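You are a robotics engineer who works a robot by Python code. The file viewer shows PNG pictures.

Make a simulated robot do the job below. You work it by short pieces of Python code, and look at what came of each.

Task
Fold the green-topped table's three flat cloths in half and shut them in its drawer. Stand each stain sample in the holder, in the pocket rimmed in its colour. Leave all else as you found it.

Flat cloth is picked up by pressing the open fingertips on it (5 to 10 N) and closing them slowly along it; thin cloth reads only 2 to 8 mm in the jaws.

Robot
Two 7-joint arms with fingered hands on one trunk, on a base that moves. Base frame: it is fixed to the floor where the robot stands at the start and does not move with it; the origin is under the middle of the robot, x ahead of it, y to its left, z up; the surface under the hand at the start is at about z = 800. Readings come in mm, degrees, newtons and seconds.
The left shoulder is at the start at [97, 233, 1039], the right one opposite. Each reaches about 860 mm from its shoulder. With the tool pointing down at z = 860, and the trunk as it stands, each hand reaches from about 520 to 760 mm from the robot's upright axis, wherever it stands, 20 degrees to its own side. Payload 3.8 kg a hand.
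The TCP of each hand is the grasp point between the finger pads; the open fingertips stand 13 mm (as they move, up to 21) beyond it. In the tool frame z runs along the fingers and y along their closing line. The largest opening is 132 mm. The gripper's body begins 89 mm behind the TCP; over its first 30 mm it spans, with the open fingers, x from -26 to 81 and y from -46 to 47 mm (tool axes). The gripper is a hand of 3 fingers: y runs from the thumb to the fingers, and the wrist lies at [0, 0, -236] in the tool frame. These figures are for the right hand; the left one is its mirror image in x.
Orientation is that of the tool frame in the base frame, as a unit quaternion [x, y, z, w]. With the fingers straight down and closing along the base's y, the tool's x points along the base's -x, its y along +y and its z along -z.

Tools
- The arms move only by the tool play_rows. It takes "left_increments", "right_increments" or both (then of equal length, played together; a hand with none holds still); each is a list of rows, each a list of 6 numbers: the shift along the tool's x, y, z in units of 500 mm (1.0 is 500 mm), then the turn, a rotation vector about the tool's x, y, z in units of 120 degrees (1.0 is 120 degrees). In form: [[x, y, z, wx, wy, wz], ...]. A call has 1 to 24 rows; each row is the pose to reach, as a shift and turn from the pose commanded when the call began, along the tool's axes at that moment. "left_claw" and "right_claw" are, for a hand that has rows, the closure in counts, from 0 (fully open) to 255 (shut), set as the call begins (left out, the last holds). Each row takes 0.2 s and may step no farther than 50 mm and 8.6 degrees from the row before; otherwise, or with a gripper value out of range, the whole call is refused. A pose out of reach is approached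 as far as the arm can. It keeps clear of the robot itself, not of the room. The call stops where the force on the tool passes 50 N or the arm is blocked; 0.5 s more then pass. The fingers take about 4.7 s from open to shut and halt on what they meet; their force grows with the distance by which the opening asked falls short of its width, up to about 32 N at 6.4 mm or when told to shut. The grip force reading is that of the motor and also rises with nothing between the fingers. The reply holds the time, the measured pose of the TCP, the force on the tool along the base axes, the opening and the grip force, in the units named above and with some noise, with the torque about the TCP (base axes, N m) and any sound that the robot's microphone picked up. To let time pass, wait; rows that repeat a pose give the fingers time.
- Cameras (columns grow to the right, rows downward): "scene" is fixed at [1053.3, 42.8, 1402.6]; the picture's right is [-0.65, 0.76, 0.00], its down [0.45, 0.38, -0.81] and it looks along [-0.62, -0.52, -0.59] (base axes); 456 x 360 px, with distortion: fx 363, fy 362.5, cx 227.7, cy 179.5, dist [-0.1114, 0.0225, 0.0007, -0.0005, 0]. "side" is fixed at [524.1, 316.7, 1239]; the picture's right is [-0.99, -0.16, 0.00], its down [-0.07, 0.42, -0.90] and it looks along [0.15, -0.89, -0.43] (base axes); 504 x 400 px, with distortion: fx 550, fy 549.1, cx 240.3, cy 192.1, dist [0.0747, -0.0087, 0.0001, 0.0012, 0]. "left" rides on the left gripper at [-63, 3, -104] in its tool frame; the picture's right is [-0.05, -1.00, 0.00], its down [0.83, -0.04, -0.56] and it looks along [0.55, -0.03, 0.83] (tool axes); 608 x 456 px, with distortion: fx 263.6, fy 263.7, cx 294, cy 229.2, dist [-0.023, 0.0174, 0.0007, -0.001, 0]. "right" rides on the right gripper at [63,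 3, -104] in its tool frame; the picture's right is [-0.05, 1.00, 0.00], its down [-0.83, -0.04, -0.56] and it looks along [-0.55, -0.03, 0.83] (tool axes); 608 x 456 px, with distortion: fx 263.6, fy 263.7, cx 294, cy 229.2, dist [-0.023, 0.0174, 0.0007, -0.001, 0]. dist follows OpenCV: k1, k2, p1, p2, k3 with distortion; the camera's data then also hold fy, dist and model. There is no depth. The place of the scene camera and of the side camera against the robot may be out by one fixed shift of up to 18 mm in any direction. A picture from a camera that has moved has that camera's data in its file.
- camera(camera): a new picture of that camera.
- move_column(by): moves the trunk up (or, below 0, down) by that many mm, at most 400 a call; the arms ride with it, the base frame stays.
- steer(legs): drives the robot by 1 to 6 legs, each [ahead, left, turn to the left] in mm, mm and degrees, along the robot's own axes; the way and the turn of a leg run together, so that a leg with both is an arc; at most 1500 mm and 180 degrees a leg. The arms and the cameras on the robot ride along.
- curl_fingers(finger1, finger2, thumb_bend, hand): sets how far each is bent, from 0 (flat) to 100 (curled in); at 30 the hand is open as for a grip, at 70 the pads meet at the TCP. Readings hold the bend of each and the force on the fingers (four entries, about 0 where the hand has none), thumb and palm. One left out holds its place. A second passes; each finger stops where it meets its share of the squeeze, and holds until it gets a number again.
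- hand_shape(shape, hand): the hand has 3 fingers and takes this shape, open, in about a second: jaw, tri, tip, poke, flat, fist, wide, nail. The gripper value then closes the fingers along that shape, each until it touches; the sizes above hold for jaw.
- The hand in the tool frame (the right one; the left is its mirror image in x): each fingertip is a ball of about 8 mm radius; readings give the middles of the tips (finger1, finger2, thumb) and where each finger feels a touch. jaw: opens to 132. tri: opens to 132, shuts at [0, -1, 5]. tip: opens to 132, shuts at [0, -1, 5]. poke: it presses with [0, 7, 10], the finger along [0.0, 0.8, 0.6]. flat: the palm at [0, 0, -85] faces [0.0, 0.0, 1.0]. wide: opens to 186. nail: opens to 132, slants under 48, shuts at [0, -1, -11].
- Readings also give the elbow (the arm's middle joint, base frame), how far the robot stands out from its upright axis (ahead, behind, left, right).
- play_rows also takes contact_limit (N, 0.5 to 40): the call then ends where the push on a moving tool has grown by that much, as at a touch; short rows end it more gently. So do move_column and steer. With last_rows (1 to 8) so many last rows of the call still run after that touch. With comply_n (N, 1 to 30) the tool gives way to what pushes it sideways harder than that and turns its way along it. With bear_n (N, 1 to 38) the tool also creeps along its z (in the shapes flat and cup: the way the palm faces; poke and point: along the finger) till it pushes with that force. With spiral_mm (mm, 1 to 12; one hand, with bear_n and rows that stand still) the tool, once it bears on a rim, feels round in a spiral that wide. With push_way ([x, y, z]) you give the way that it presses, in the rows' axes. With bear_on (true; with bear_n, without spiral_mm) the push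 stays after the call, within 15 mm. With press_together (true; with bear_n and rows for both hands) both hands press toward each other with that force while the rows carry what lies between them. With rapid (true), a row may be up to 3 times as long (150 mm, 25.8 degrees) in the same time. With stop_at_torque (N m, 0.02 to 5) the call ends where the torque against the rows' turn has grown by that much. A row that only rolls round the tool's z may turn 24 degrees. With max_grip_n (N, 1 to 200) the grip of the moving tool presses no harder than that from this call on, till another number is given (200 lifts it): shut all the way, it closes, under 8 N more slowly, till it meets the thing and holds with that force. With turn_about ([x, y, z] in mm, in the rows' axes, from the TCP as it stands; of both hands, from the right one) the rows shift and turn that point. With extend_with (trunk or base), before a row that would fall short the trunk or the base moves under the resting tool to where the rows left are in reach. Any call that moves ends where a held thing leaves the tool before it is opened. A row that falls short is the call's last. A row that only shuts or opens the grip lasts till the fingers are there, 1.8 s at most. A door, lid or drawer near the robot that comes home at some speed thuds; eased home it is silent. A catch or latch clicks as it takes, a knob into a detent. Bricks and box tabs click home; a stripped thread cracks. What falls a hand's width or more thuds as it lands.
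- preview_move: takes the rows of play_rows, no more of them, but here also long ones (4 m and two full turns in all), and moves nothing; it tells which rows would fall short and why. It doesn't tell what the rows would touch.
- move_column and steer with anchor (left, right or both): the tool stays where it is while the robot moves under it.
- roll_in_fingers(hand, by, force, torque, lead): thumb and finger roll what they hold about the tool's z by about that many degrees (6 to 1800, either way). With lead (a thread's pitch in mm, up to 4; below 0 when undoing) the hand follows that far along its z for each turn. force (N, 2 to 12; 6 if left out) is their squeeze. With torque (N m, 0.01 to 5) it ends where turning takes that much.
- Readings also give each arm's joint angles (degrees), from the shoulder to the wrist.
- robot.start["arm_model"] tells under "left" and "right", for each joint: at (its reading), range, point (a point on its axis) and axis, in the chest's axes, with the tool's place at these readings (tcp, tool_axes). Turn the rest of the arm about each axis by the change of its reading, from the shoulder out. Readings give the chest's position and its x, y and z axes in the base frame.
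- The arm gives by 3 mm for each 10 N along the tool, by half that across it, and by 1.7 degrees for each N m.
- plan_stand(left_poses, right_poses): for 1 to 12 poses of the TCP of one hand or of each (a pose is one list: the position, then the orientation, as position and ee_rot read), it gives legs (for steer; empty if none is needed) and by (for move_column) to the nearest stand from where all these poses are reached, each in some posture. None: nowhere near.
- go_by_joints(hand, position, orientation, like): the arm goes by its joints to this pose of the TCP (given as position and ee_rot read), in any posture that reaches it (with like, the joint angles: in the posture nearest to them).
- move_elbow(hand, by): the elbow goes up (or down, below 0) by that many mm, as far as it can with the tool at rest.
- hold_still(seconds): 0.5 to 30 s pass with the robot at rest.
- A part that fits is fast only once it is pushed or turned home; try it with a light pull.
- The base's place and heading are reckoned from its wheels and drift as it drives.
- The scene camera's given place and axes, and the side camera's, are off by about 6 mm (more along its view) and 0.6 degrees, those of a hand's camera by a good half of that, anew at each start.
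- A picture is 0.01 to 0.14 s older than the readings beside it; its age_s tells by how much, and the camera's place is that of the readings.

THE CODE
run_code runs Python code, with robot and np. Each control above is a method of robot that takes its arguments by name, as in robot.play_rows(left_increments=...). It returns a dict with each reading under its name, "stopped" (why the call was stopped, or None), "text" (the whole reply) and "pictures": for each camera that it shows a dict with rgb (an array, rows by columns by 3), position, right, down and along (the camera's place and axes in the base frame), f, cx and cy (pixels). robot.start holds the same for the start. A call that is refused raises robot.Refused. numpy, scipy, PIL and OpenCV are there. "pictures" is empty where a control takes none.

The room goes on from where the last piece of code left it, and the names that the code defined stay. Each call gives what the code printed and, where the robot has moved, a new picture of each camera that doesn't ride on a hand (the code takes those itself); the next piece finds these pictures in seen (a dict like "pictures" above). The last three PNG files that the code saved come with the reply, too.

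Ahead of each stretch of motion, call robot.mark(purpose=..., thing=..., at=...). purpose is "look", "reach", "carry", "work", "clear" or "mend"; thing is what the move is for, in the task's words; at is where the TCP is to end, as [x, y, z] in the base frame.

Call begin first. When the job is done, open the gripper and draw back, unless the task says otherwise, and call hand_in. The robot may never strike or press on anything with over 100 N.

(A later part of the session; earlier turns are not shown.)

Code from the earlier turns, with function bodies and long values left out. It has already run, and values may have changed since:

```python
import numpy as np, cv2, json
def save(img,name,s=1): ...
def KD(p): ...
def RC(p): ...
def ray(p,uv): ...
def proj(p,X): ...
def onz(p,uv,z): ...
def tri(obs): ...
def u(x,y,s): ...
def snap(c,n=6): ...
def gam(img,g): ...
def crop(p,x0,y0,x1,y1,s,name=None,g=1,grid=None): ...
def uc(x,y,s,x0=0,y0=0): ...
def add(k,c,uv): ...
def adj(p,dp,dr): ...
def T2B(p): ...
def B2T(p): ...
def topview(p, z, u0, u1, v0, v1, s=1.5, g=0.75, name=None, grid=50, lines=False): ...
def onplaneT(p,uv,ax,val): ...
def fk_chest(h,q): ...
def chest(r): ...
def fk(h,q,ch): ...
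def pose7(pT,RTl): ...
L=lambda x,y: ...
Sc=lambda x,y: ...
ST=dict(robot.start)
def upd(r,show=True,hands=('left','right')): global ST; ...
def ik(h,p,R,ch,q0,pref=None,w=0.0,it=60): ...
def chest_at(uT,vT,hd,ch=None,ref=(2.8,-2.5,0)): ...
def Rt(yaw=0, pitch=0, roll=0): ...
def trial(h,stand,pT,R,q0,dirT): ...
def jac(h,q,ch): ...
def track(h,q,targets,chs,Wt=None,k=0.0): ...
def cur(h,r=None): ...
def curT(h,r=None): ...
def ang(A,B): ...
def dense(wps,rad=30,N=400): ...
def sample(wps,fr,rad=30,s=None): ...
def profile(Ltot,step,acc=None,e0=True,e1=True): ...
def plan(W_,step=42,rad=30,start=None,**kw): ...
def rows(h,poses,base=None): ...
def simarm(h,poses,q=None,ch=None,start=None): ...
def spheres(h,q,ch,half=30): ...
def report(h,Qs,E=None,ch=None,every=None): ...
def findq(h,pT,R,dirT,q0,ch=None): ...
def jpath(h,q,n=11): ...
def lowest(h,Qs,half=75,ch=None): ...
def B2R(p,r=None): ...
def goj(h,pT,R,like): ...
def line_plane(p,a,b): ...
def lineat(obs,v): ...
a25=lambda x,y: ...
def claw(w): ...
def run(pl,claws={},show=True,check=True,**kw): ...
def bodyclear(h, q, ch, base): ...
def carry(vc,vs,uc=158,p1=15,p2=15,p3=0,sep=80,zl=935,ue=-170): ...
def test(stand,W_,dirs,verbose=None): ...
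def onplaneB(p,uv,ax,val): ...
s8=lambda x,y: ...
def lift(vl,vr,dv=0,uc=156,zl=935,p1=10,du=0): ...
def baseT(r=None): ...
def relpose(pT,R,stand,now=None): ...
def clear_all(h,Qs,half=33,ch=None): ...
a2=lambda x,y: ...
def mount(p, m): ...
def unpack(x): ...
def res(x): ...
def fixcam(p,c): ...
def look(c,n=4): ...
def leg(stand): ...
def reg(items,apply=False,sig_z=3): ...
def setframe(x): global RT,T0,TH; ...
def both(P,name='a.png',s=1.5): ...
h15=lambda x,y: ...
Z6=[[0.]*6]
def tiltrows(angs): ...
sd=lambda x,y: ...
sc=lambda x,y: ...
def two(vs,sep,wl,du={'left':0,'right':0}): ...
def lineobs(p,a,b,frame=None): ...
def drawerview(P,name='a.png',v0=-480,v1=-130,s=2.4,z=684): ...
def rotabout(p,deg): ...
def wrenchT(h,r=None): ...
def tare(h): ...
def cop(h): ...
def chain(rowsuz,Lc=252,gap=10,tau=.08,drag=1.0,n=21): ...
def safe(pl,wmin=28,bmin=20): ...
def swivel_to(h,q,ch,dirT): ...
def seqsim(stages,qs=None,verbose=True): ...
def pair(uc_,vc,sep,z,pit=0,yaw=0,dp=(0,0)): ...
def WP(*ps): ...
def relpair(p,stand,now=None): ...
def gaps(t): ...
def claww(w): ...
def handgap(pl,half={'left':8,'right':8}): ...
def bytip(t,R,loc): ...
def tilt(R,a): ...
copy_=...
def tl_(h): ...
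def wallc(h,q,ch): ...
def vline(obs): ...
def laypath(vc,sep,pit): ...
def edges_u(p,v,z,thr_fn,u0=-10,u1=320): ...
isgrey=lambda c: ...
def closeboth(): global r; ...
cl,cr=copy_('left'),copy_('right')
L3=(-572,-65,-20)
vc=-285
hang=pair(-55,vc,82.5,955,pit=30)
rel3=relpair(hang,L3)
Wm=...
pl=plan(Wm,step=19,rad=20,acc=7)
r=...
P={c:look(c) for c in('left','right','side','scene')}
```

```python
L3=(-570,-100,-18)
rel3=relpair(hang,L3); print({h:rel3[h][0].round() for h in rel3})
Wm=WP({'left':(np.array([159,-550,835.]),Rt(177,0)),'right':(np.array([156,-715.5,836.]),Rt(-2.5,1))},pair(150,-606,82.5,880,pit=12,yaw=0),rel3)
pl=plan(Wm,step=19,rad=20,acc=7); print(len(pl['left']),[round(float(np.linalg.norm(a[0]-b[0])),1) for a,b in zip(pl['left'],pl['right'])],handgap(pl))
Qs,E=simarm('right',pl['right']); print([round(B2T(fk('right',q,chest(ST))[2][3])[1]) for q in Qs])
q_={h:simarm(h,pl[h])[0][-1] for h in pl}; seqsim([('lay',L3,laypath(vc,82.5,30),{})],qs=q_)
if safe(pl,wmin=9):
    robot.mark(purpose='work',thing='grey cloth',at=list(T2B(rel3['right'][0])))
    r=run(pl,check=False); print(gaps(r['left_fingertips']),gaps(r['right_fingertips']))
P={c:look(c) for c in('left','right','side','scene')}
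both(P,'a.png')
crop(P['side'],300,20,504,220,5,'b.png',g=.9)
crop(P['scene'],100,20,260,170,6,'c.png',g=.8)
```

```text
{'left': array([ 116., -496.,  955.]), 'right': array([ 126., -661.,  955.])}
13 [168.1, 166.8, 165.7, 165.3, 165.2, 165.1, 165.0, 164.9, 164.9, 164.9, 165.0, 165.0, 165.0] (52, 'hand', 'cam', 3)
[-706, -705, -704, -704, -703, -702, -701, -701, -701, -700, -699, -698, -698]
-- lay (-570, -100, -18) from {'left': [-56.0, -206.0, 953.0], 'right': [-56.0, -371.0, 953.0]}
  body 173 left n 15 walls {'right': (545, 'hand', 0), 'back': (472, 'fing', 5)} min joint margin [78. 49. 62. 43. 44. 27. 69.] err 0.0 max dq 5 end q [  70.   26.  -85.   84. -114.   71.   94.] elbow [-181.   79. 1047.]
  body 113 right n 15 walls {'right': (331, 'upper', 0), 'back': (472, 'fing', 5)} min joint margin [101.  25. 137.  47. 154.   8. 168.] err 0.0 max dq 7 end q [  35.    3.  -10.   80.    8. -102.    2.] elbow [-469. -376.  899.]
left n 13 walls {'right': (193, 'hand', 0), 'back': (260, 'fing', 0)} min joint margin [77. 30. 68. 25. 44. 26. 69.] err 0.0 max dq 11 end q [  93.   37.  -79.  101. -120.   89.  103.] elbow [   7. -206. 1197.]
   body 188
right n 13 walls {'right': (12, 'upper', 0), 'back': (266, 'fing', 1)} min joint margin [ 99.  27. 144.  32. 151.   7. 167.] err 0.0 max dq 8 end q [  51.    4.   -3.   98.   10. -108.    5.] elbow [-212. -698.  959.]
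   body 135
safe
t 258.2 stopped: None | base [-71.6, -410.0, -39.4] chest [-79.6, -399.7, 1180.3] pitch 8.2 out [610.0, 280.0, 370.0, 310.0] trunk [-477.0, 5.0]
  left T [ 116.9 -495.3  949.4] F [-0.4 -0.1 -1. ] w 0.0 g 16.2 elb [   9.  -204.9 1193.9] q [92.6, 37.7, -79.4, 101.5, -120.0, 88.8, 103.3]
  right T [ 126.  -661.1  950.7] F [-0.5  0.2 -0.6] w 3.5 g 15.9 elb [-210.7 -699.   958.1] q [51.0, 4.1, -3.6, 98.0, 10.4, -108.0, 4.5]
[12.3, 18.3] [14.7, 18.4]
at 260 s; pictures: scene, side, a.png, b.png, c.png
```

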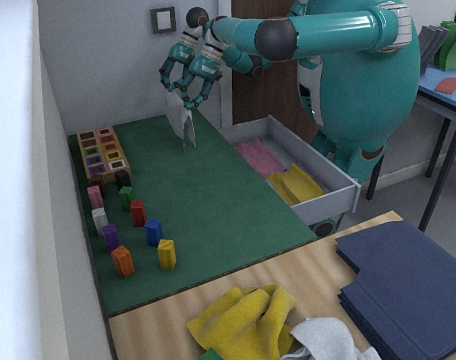

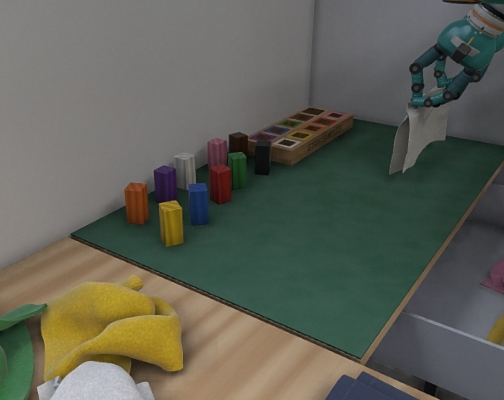

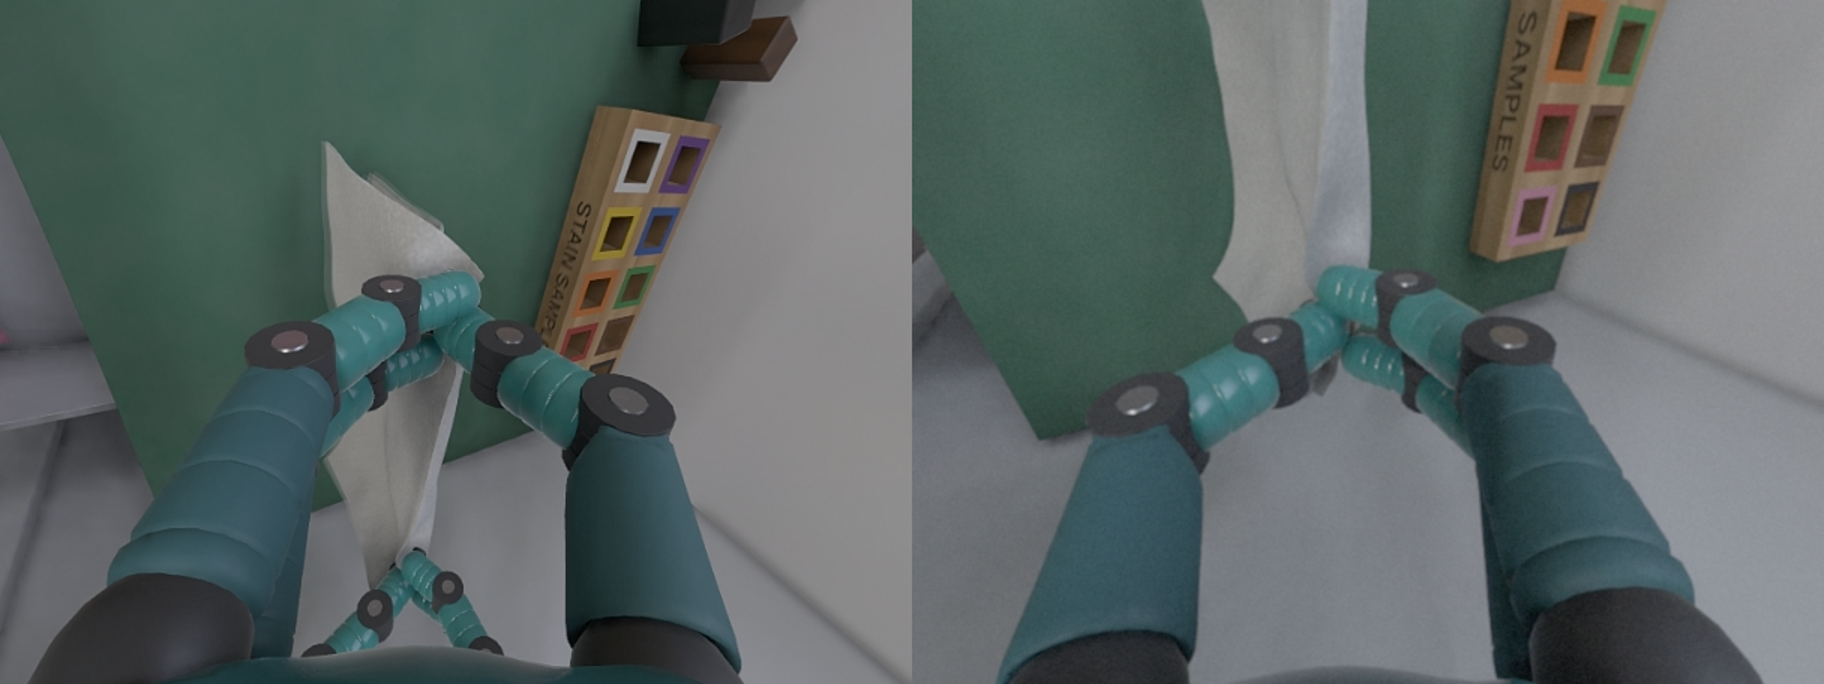

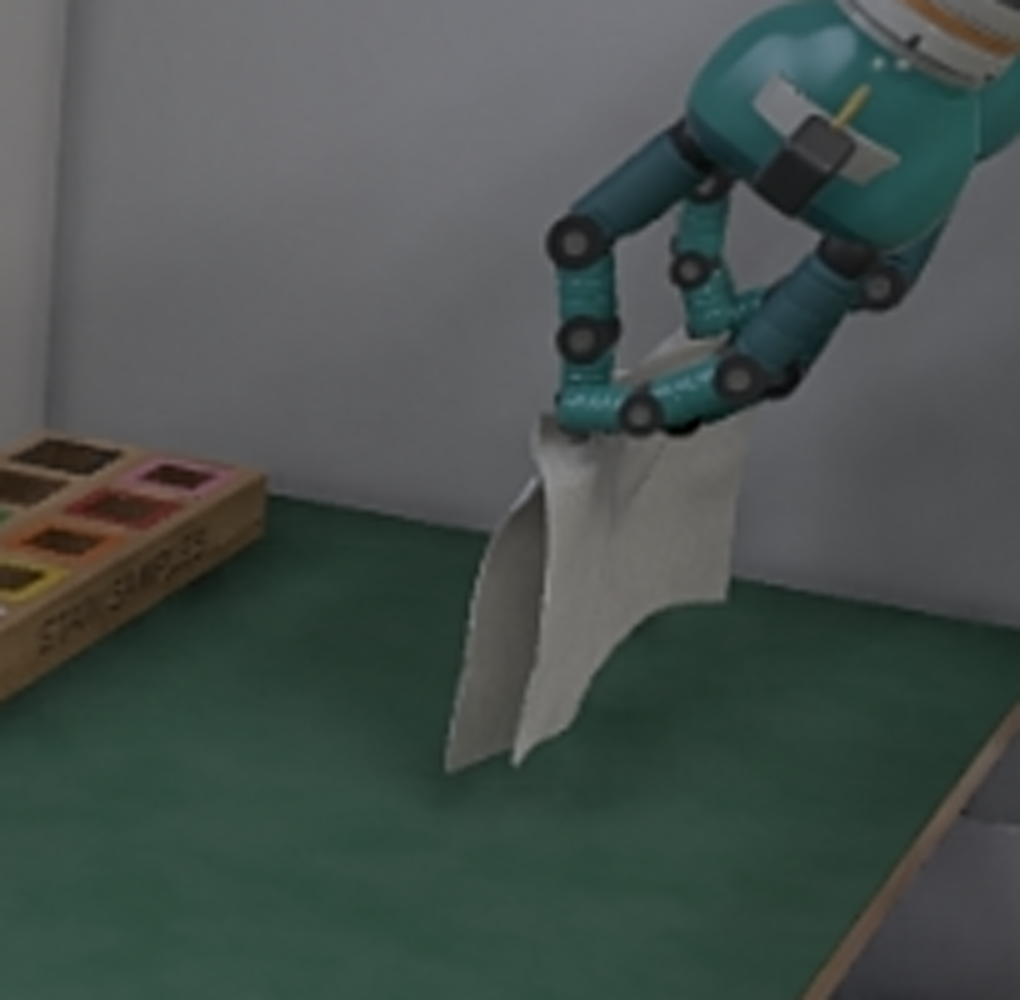

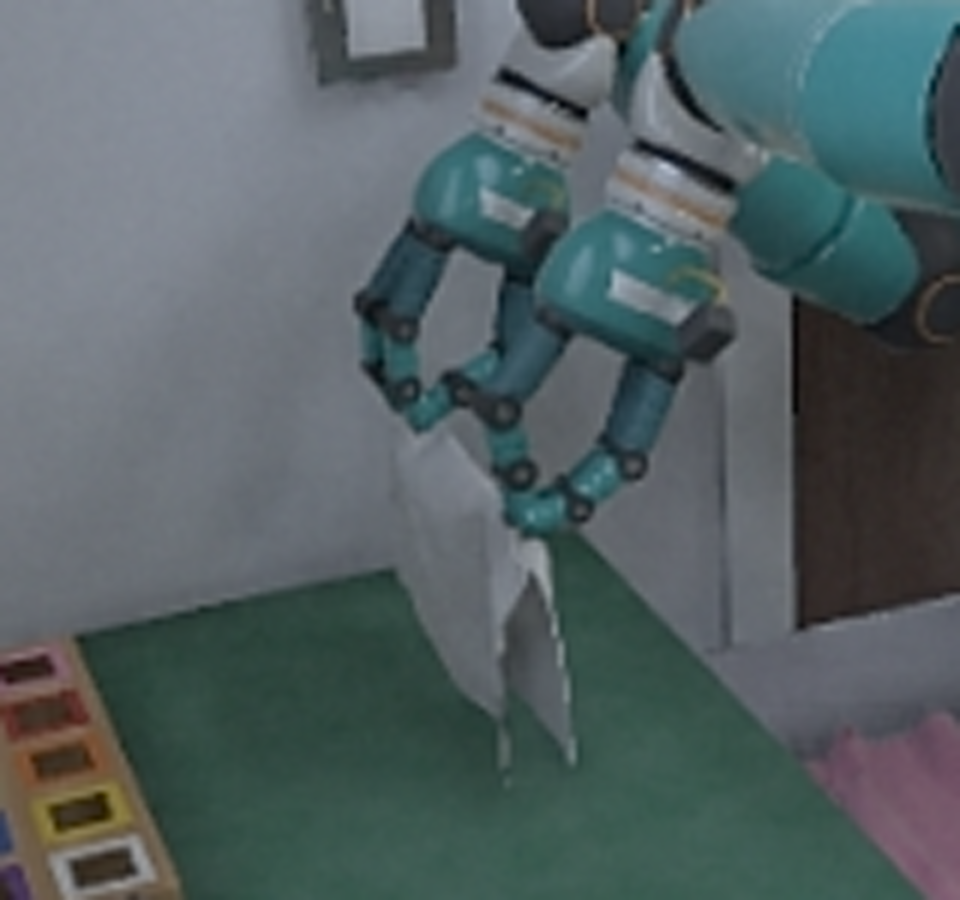

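```python
PH2=P
L3=(-570,-92,-18)
robot.mark(purpose='carry',thing='grey cloth',at=list(T2B([-169,-357,706])))
r=robot.steer(legs=[leg(L3)]); upd(r); print(baseT(),gaps(r['left_fingertips']),gaps(r['right_fingertips']))
P={c:look(c,1) for c in('left','right')}
both(P,'a.png')
drawerview(P,'b.png',v0=-480,v1=-100,s=2.2,z=683)
```

```text
t 263.4 stopped: None | base [-85.3, -37.7, -42.7] chest [-95.1, -27.1, 1180.3] pitch 8.3 out [610.0, 280.0, 370.0, 310.0] trunk [-477.0, 4.0]
  left T [ -58.3 -194.   948.9] F [-0.8 -0.2 -0.9] w 0.0 g 16.1 elb [-149.3  103.1 1193. ] q [92.6, 37.6, -79.4, 101.4, -119.9, 88.7, 103.2]
  right T [ -58.7 -360.2  949.6] F [-0.5  0.2 -0.5] w 3.5 g 16.3 elb [-399.3 -377.2  957. ] q [50.7, 4.1, -3.7, 98.2, 10.3, -107.7, 4.4]
[-572.1  -91.1  -18. ] [12.3, 18.3] [14.7, 18.4]
at 265 s; pictures: scene, side, a.png, b.png
```

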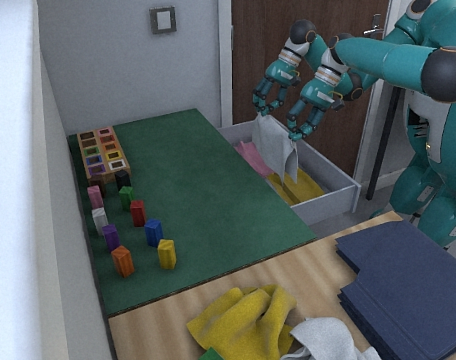

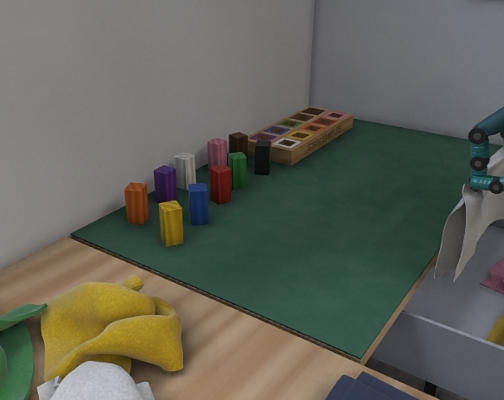

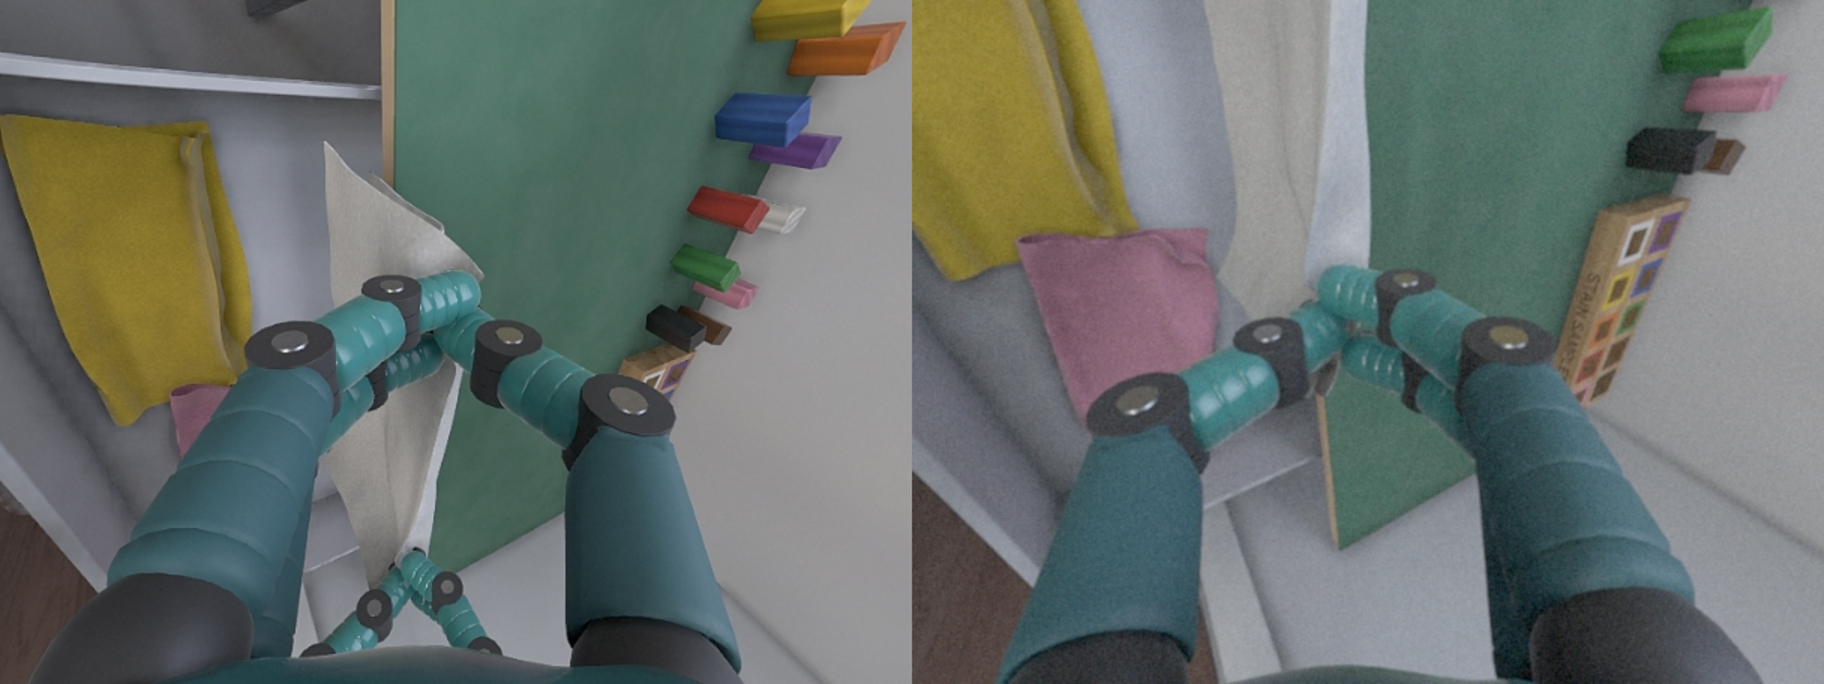

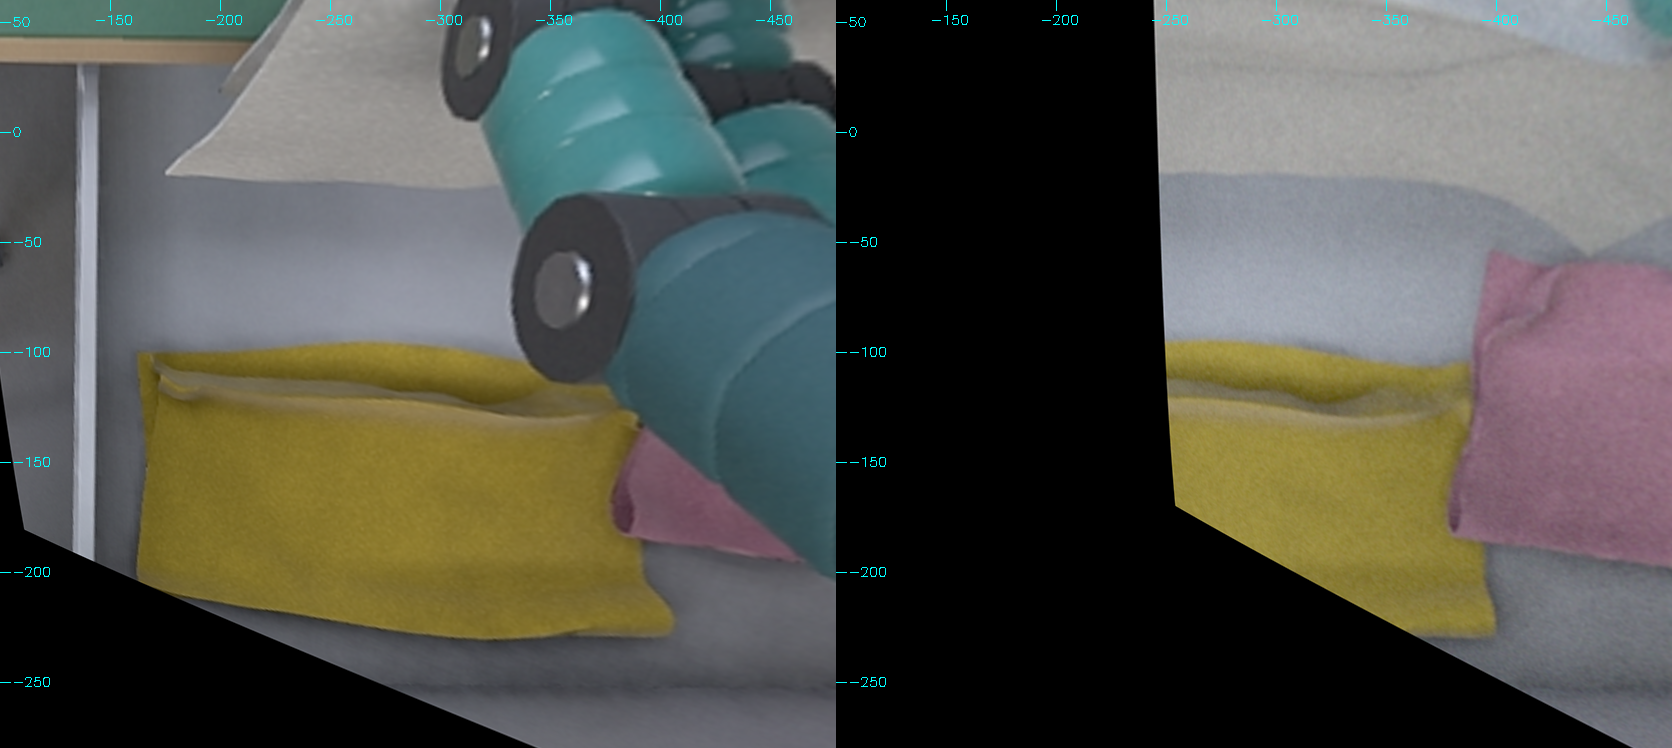

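```python
PS2=P
setframe([-3,9,0,0]); print(curT('left')[0],curT('right')[0],baseT())
vc=-281; sp=82.5
Wm=WP(pair(-58,vc-2,sp,925,pit=27),pair(-52,vc,sp,875,pit=22),pair(-34,vc,sp,838,pit=17),pair(-35,vc,sp,824,pit=15),pair(-78,vc,sp,801,pit=13),pair(-158,vc,sp+.5,722,pit=3),pair(-171,vc,sp+1,708,pit=1))
pl=plan(Wm,step=24,rad=12); print(handgap(pl))
if safe(pl):
    r=run(pl,check=False); print(gaps(r['left_fingertips']),gaps(r['right_fingertips']))
P={c:look(c) for c in('left','right','scene')}
both(P,'a.png')
drawerview(P,'b.png',v0=-480,v1=-100,s=2.2,z=684)
```

```text
[ -55.3 -203.   948.9] [ -55.7 -369.2  949.6] [-569.1 -100.1  -18. ]
(52, 'hand', 'cam', 2)
left n 15 walls {'right': (548, 'hand', 0), 'back': (471, 'fing', 5)} min joint margin [78. 49. 62. 43. 44. 27. 69.] err 0.0 max dq 5 end q [  70.   26.  -85.   85. -114.   72.   95.] elbow [-180.   82. 1050.]
   body 173
right n 15 walls {'right': (332, 'upper', 0), 'back': (471, 'fing', 5)} min joint margin [100.  25. 137.  47. 154.   8. 168.] err 0.0 max dq 7 end q [  34.    3.  -10.   81.    8. -104.    2.] elbow [-470. -373.  898.]
   body 110
safe
t 269.1 stopped: None | base [-85.3, -37.2, -42.7] chest [-95.1, -25.6, 1180.3] pitch 8.2 out [520.0, 280.0, 360.0, 300.0] trunk [-477.0, 4.0]
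  left T [-171.1 -196.4  708.7] F [-0.4 -0.5 -0.2] w 0.0 g 16.7 elb [-180.   84. 1049.] q [70.1, 26.4, -84.4, 85.1, -114.6, 71.8, 94.9]
  right T [-171.4 -363.9  708.7] F [-0.3  0.3 -0.3] w 2.3 g 16.0 elb [-471.6 -373.5  898.2] q [34.2, 2.9, -10.6, 81.3, 8.6, -103.5, 2.7]
[12.3, 18.3] [14.3, 16.9]
at 269 s; pictures: scene, side, a.png, b.png
```

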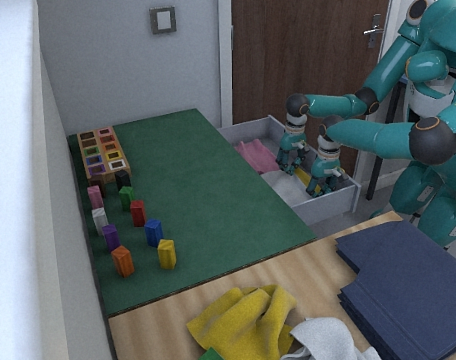

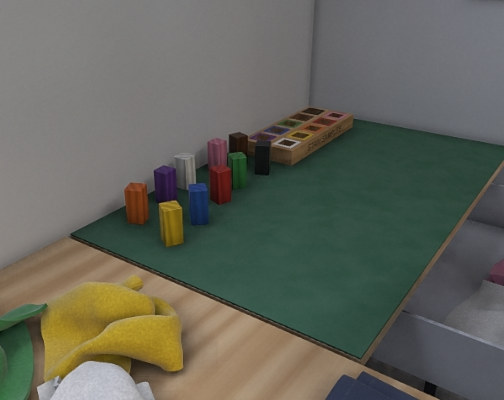

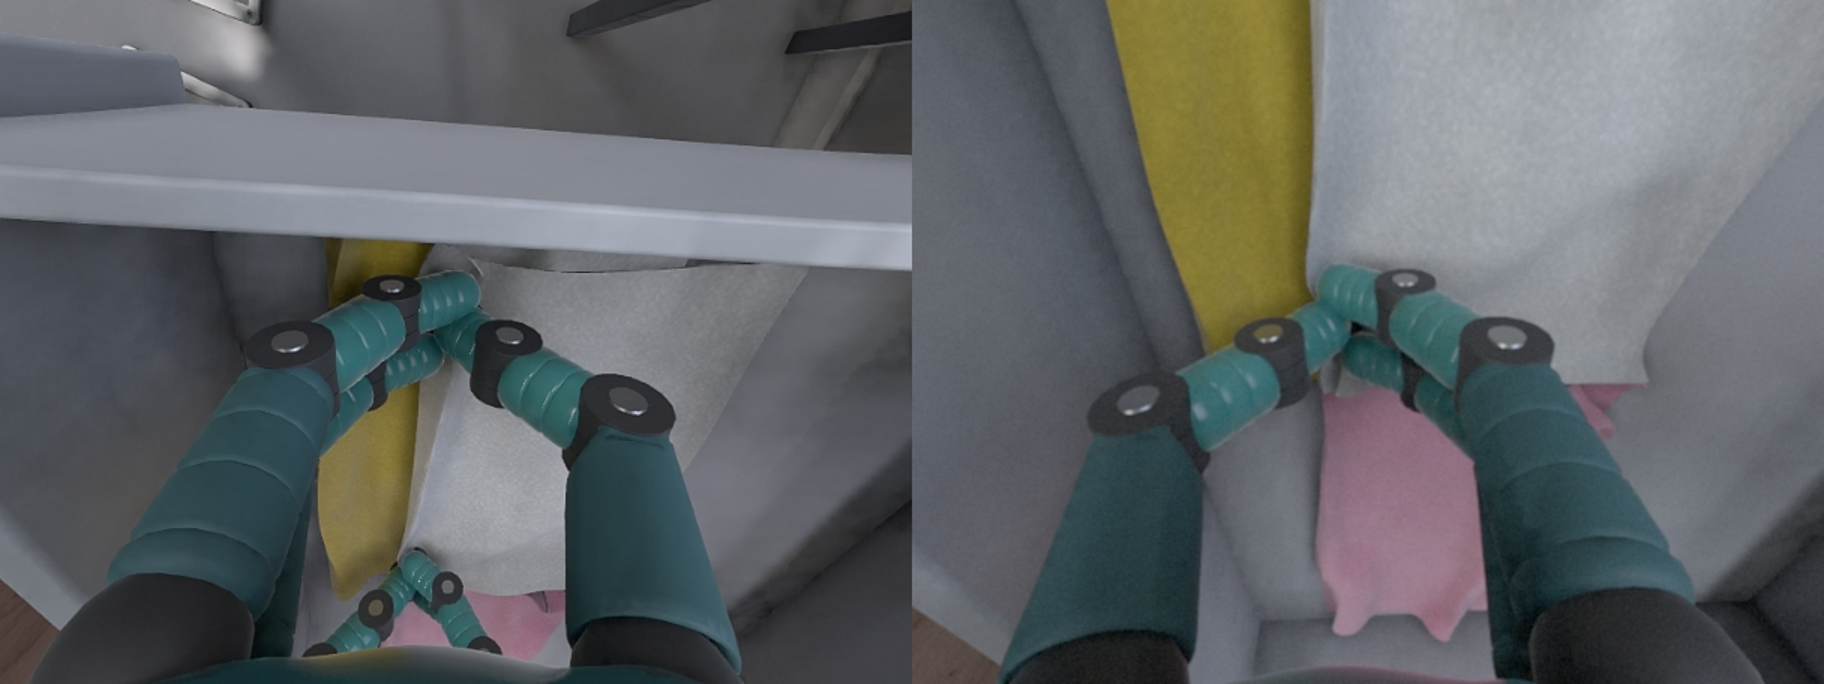

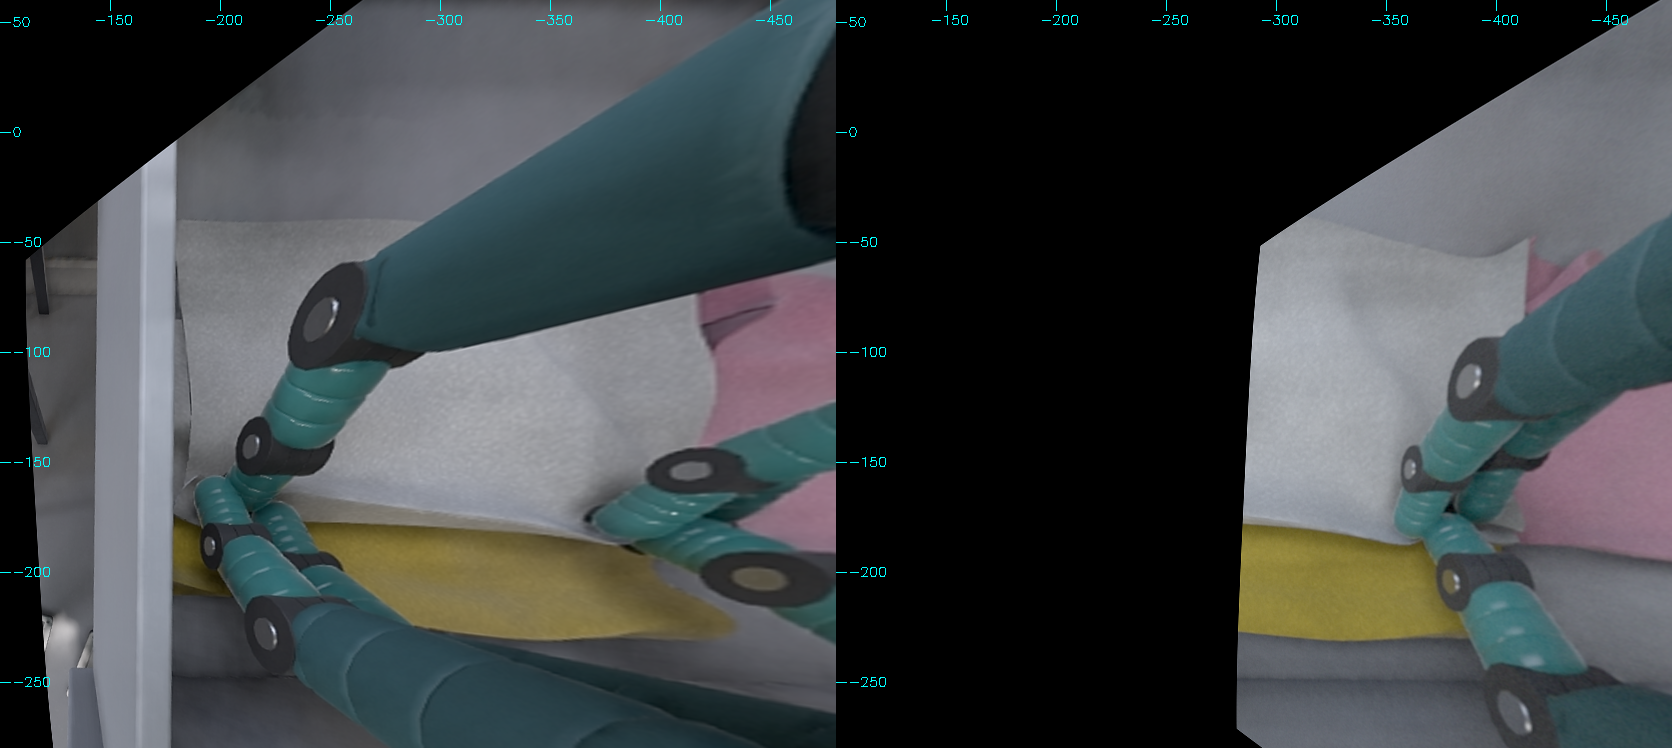

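```python
P={c:look(c,8) for c in('left','right','side','scene')}
crop(P['left'],260,140,560,230,6,'a.png',g=.75,grid=20)
save(np.hstack([crop(P['side'],430,240,504,350,9,g=.65,grid=10),crop(P['scene'],235,130,345,240,9,g=.7,grid=10)]),'b.png')
crop(P['right'],380,190,520,300,8,'c.png',g=.65,grid=20)
```

```text
at 269 s; pictures: a.png, b.png, c.png
```

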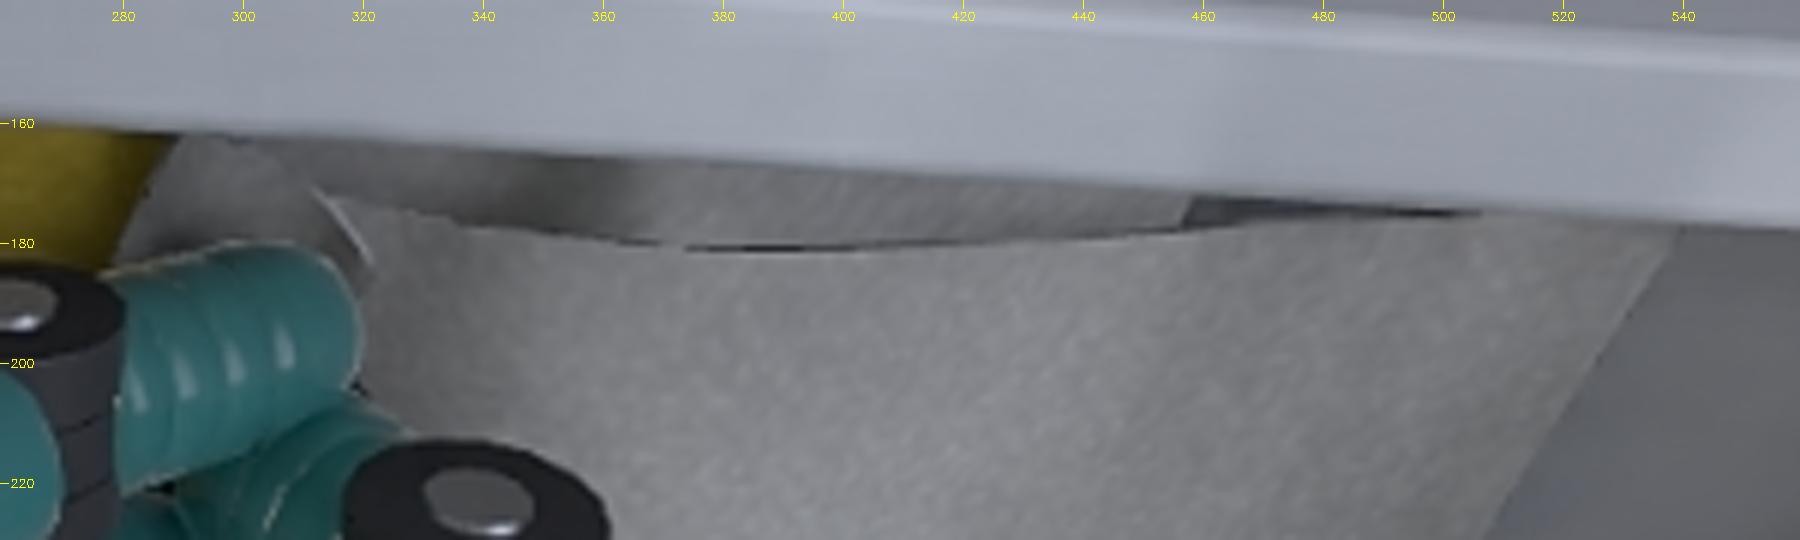

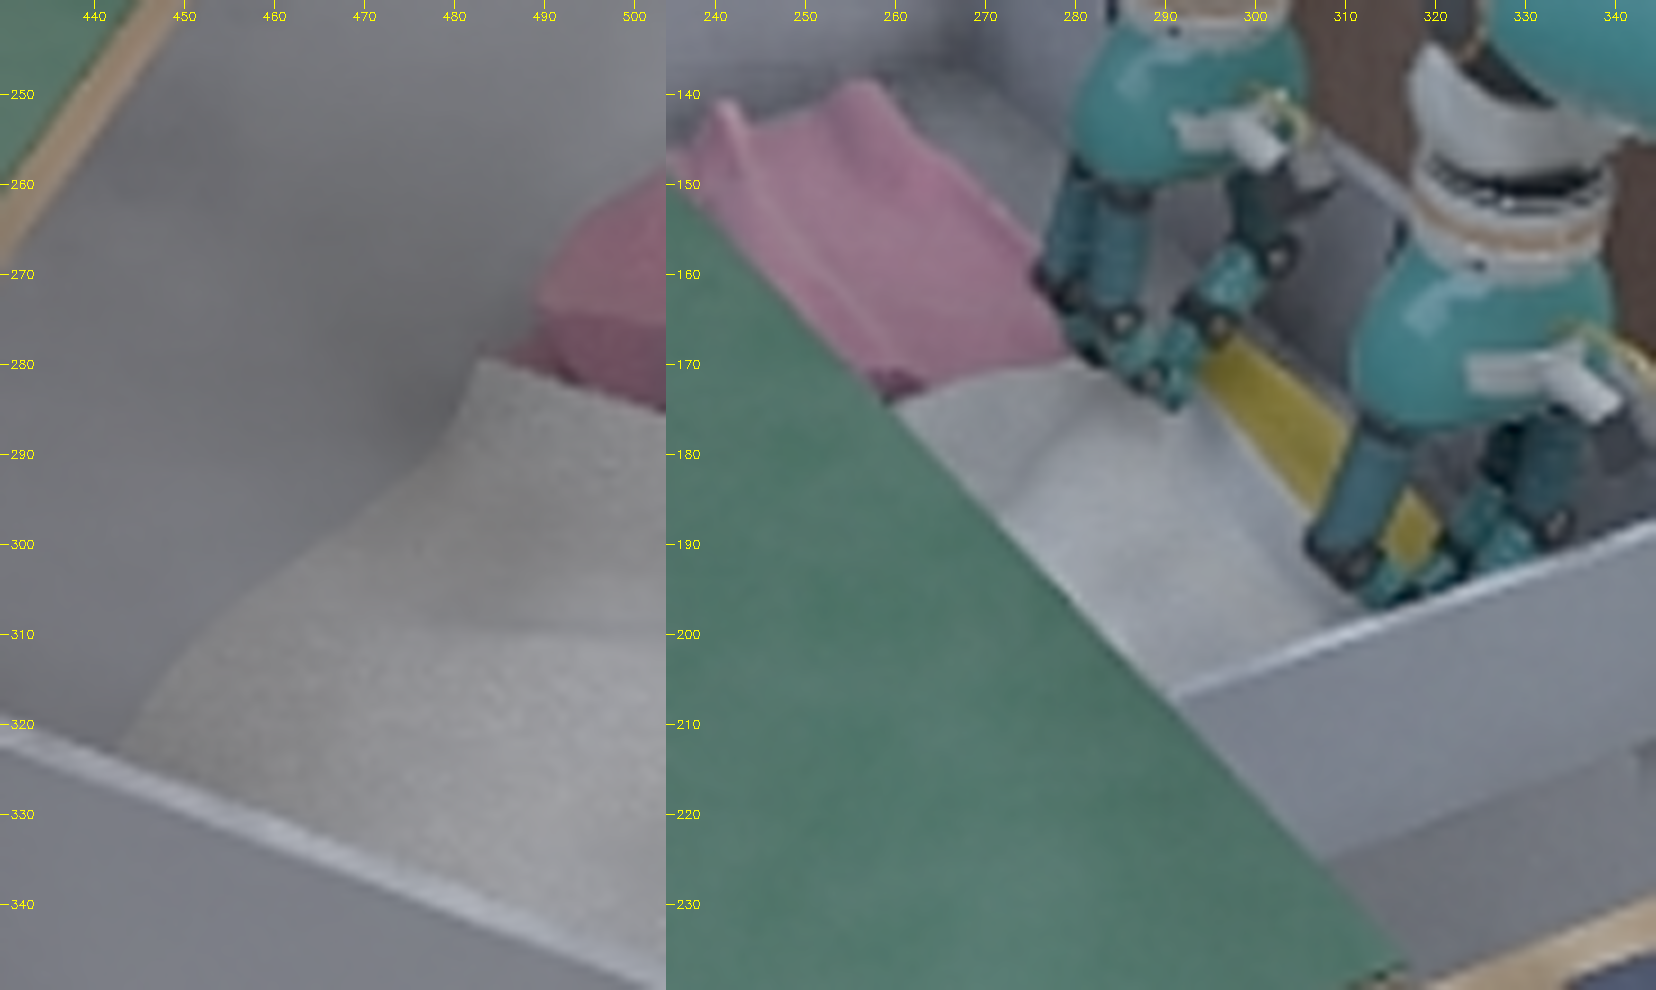

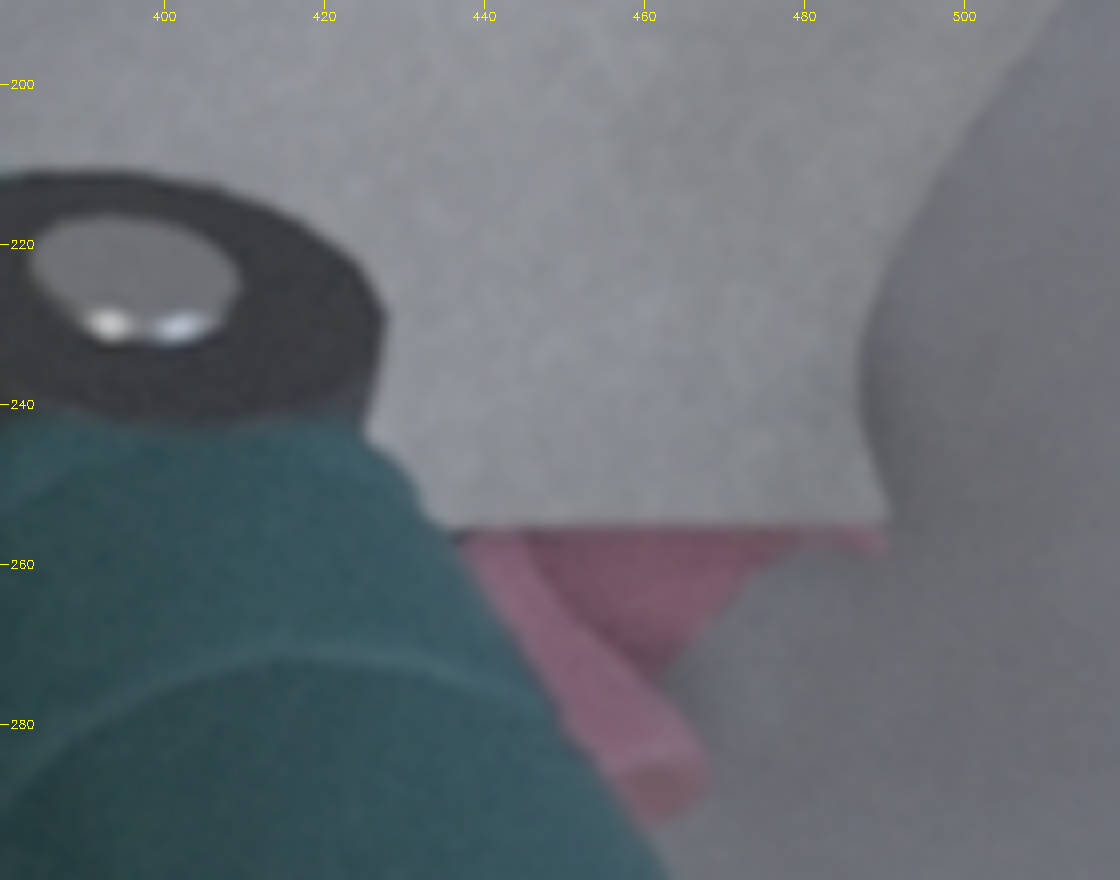

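```python
for nm,a,b in(('far',(447,772),(508,788)),('near',(515,767),(572,767))):
    X,e_=tri([(PH2['side'],uc(*a,5,300,20)),(PH2['scene'],uc(*b,6,100,20))]); print(nm,B2T(X),e_)
for z in(683,690,697): print(z,'bottom edge',B2T(onz(P['left'],[457,175],z)),'top',B2T(onz(P['left'],[538,178],z)))
sp=82.5
Wup=WP(pair(-160,vc,sp,745,pit=7),pair(-135,vc,sp,810,pit=15),pair(-150,vc,sp,858,pit=21),pair(-200,vc,sp,858,pit=24))
Wdn=WP(pair(-200,vc,sp,836,pit=22),pair(-196,vc,sp,826,pit=21),pair(-162,vc,sp,803,pit=18),pair(-78,vc,sp+.5,720,pit=9),pair(-62,vc,sp+1,703,pit=8))
q=seqsim([('up',baseT(),Wup,{}),('down',baseT(),Wdn,{})])
```

```text
far [ 152.8 -490.5  806.2] [0.1, 0.1]
near [ 122.9 -472.8  821.4] [0.7, 0.7]
683 bottom edge [ -84.3 -181.5  683. ] top [ -39.6 -180.9  683. ]
690 bottom edge [ -89.3 -178.9  690. ] top [ -46.9 -178.4  690. ]
697 bottom edge [ -94.2 -176.3  697. ] top [ -54.3 -175.8  697. ]
-- up [-569.3  -99.6  -18. ] from {'left': [-171.0, -200.0, 709.0], 'right': [-172.0, -366.0, 708.0]}
  body 79 left n 10 walls {'right': (551, 'hand', 0), 'back': (565, 'upper', 6)} min joint margin [86. 50. 62. 28. 38. 20. 48.] err 0.0 max dq 5 end q [  84.   29.  -85.  116. -126.   95.  124.] elbow [-157.   61. 1124.]
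  body 76 right n 10 walls {'right': (337, 'upper', 6), 'back': (572, 'fing', 4)} min joint margin [ 91.  26. 136.  21. 155.   2. 168.] err 0.0 max dq 6 end q [  25.    5.  -10.  123.    9. -113.    4.] elbow [-520. -380.  877.]
-- down [-569.3  -99.6  -18. ] from {'left': [-200.0, -198.0, 858.0], 'right': [-200.0, -363.0, 858.0]}
  body 82 left n 11 walls {'right': (551, 'hand', 0), 'back': (490, 'fing', 10)} min joint margin [87. 47. 61. 29. 37. 21. 48.] err 0.0 max dq 7 end q [  73.   24.  -84.   67. -114.   66.   82.] elbow [-178.   63. 1059.]
  body 76 right n 11 walls {'right': (338, 'upper', 0), 'back': (490, 'fing', 10)} min joint margin [ 91.  24. 137.  23. 154.   3. 168.] err 0.0 max dq 10 end q [ 51.   1.  -8.  53.  10. -84.   2.] elbow [-393. -369.  955.]
at 269 s; pictures: none, as the robot has not moved
```

```python
Wm=WP(pair(-160,vc,sp,745,pit=7),pair(-138,vc,sp,810,pit=17),pair(-152,vc,sp,858,pit=25),pair(-205,vc,sp,856,pit=30))
pl=plan(Wm,step=24,rad=14)
if safe(pl):
    robot.mark(purpose='mend',thing='grey cloth',at=list(T2B([-70,vc-sp,704])))
    r=run(pl,check=False); print(gaps(r['left_fingertips']),gaps(r['right_fingertips']))
    if not r['stopped']:
        Wm=WP(pair(-205,vc,sp,838,pit=28),pair(-201,vc,sp,830,pit=27),pair(-169,vc,sp,806,pit=24),pair(-85,vc,sp+.5,722,pit=15),pair(-70,vc,sp+1,704,pit=14))
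        pl=plan(Wm,step=22,rad=10)
        if safe(pl): r=run(pl,check=False); print(gaps(r['left_fingertips']),gaps(r['right_fingertips']))
P={c:look(c) for c in('left','right','scene')}
both(P,'a.png')
drawerview(P,'b.png',v0=-480,v1=-100,s=2.2,z=690)
crop(P['scene'],235,130,345,240,9,'c.png',g=.7)
```

```text
left n 11 walls {'right': (552, 'hand', 10), 'back': (568, 'upper', 6)} min joint margin [86. 48. 59. 27. 32. 15. 43.] err 0.0 max dq 5 end q [  84.   25.  -88.  117. -132.  100.  129.] elbow [-163.   47. 1118.]
   body 54
right n 11 walls {'right': (339, 'upper', 7), 'back': (576, 'fing', 4)} min joint margin [ 86.  26. 137.  17. 155.   7. 168.] err 0.0 max dq 6 end q [  20.    6.  -10.  127.    8. -106.    3.] elbow [-551. -377.  867.]
   body 66
safe
t 271.9 stopped: None | base [-85.3, -37.2, -42.7] chest [-95.1, -25.5, 1180.4] pitch 8.2 out [460.0, 280.0, 330.0, 320.0] trunk [-477.0, 4.0]
  left T [-204.9 -198.8  855.4] F [-0.4 -0.3 -0.9] w 0.0 g 15.8 elb [-163.4   47.8 1117.2] q [83.5, 25.2, -87.5, 117.0, -131.6, 99.6, 128.1]
  right T [-204.9 -362.4  856.2] F [-0.   0.3 -0.4] w 1.6 g 15.7 elb [-550.8 -378.2  868.1] q [20.0, 5.8, -10.6, 126.6, 8.2, -106.1, 3.7]
[12.3, 18.3] [14.3, 16.9]
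left n 12 walls {'right': (551, 'fore', 0), 'back': (503, 'fing', 11)} min joint margin [87. 48. 59. 28. 32. 17. 44.] err 0.0 max dq 6 end q [  73.   25.  -88.   73. -122.   66.   91.] elbow [-178.   68. 1061.]
   body 58
right n 12 walls {'right': (340, 'upper', 0), 'back': (503, 'fing', 11)} min joint margin [ 86.  25. 136.  19. 155.  10. 168.] err 0.0 max dq 8 end q [ 43.   2.  -9.  64.   9. -83.   2.] elbow [-426. -371.  928.]
   body 67
safe
t 276.1 stopped: None | base [-85.3, -37.2, -42.7] chest [-94.9, -25.8, 1180.0] pitch 8.3 out [600.0, 280.0, 350.0, 310.0] trunk [-477.0, 4.0]
  left T [ -69.4 -197.9  704.4] F [-0.  -0.1 -0.8] w 0.0 g 16.2 elb [-177.3   68.7 1059.9] q [73.3, 24.8, -87.6, 73.4, -122.3, 66.0, 91.7]
  right T [ -70.2 -364.4  703.8] F [-0.3  0.2 -0.2] w 1.6 g 15.9 elb [-426.2 -371.6  926.9] q [43.4, 2.0, -9.2, 64.7, 8.8, -82.8, 2.3]
[12.3, 18.2] [14.3, 16.9]
at 283 s; pictures: scene, side, a.png, b.png, c.png
```

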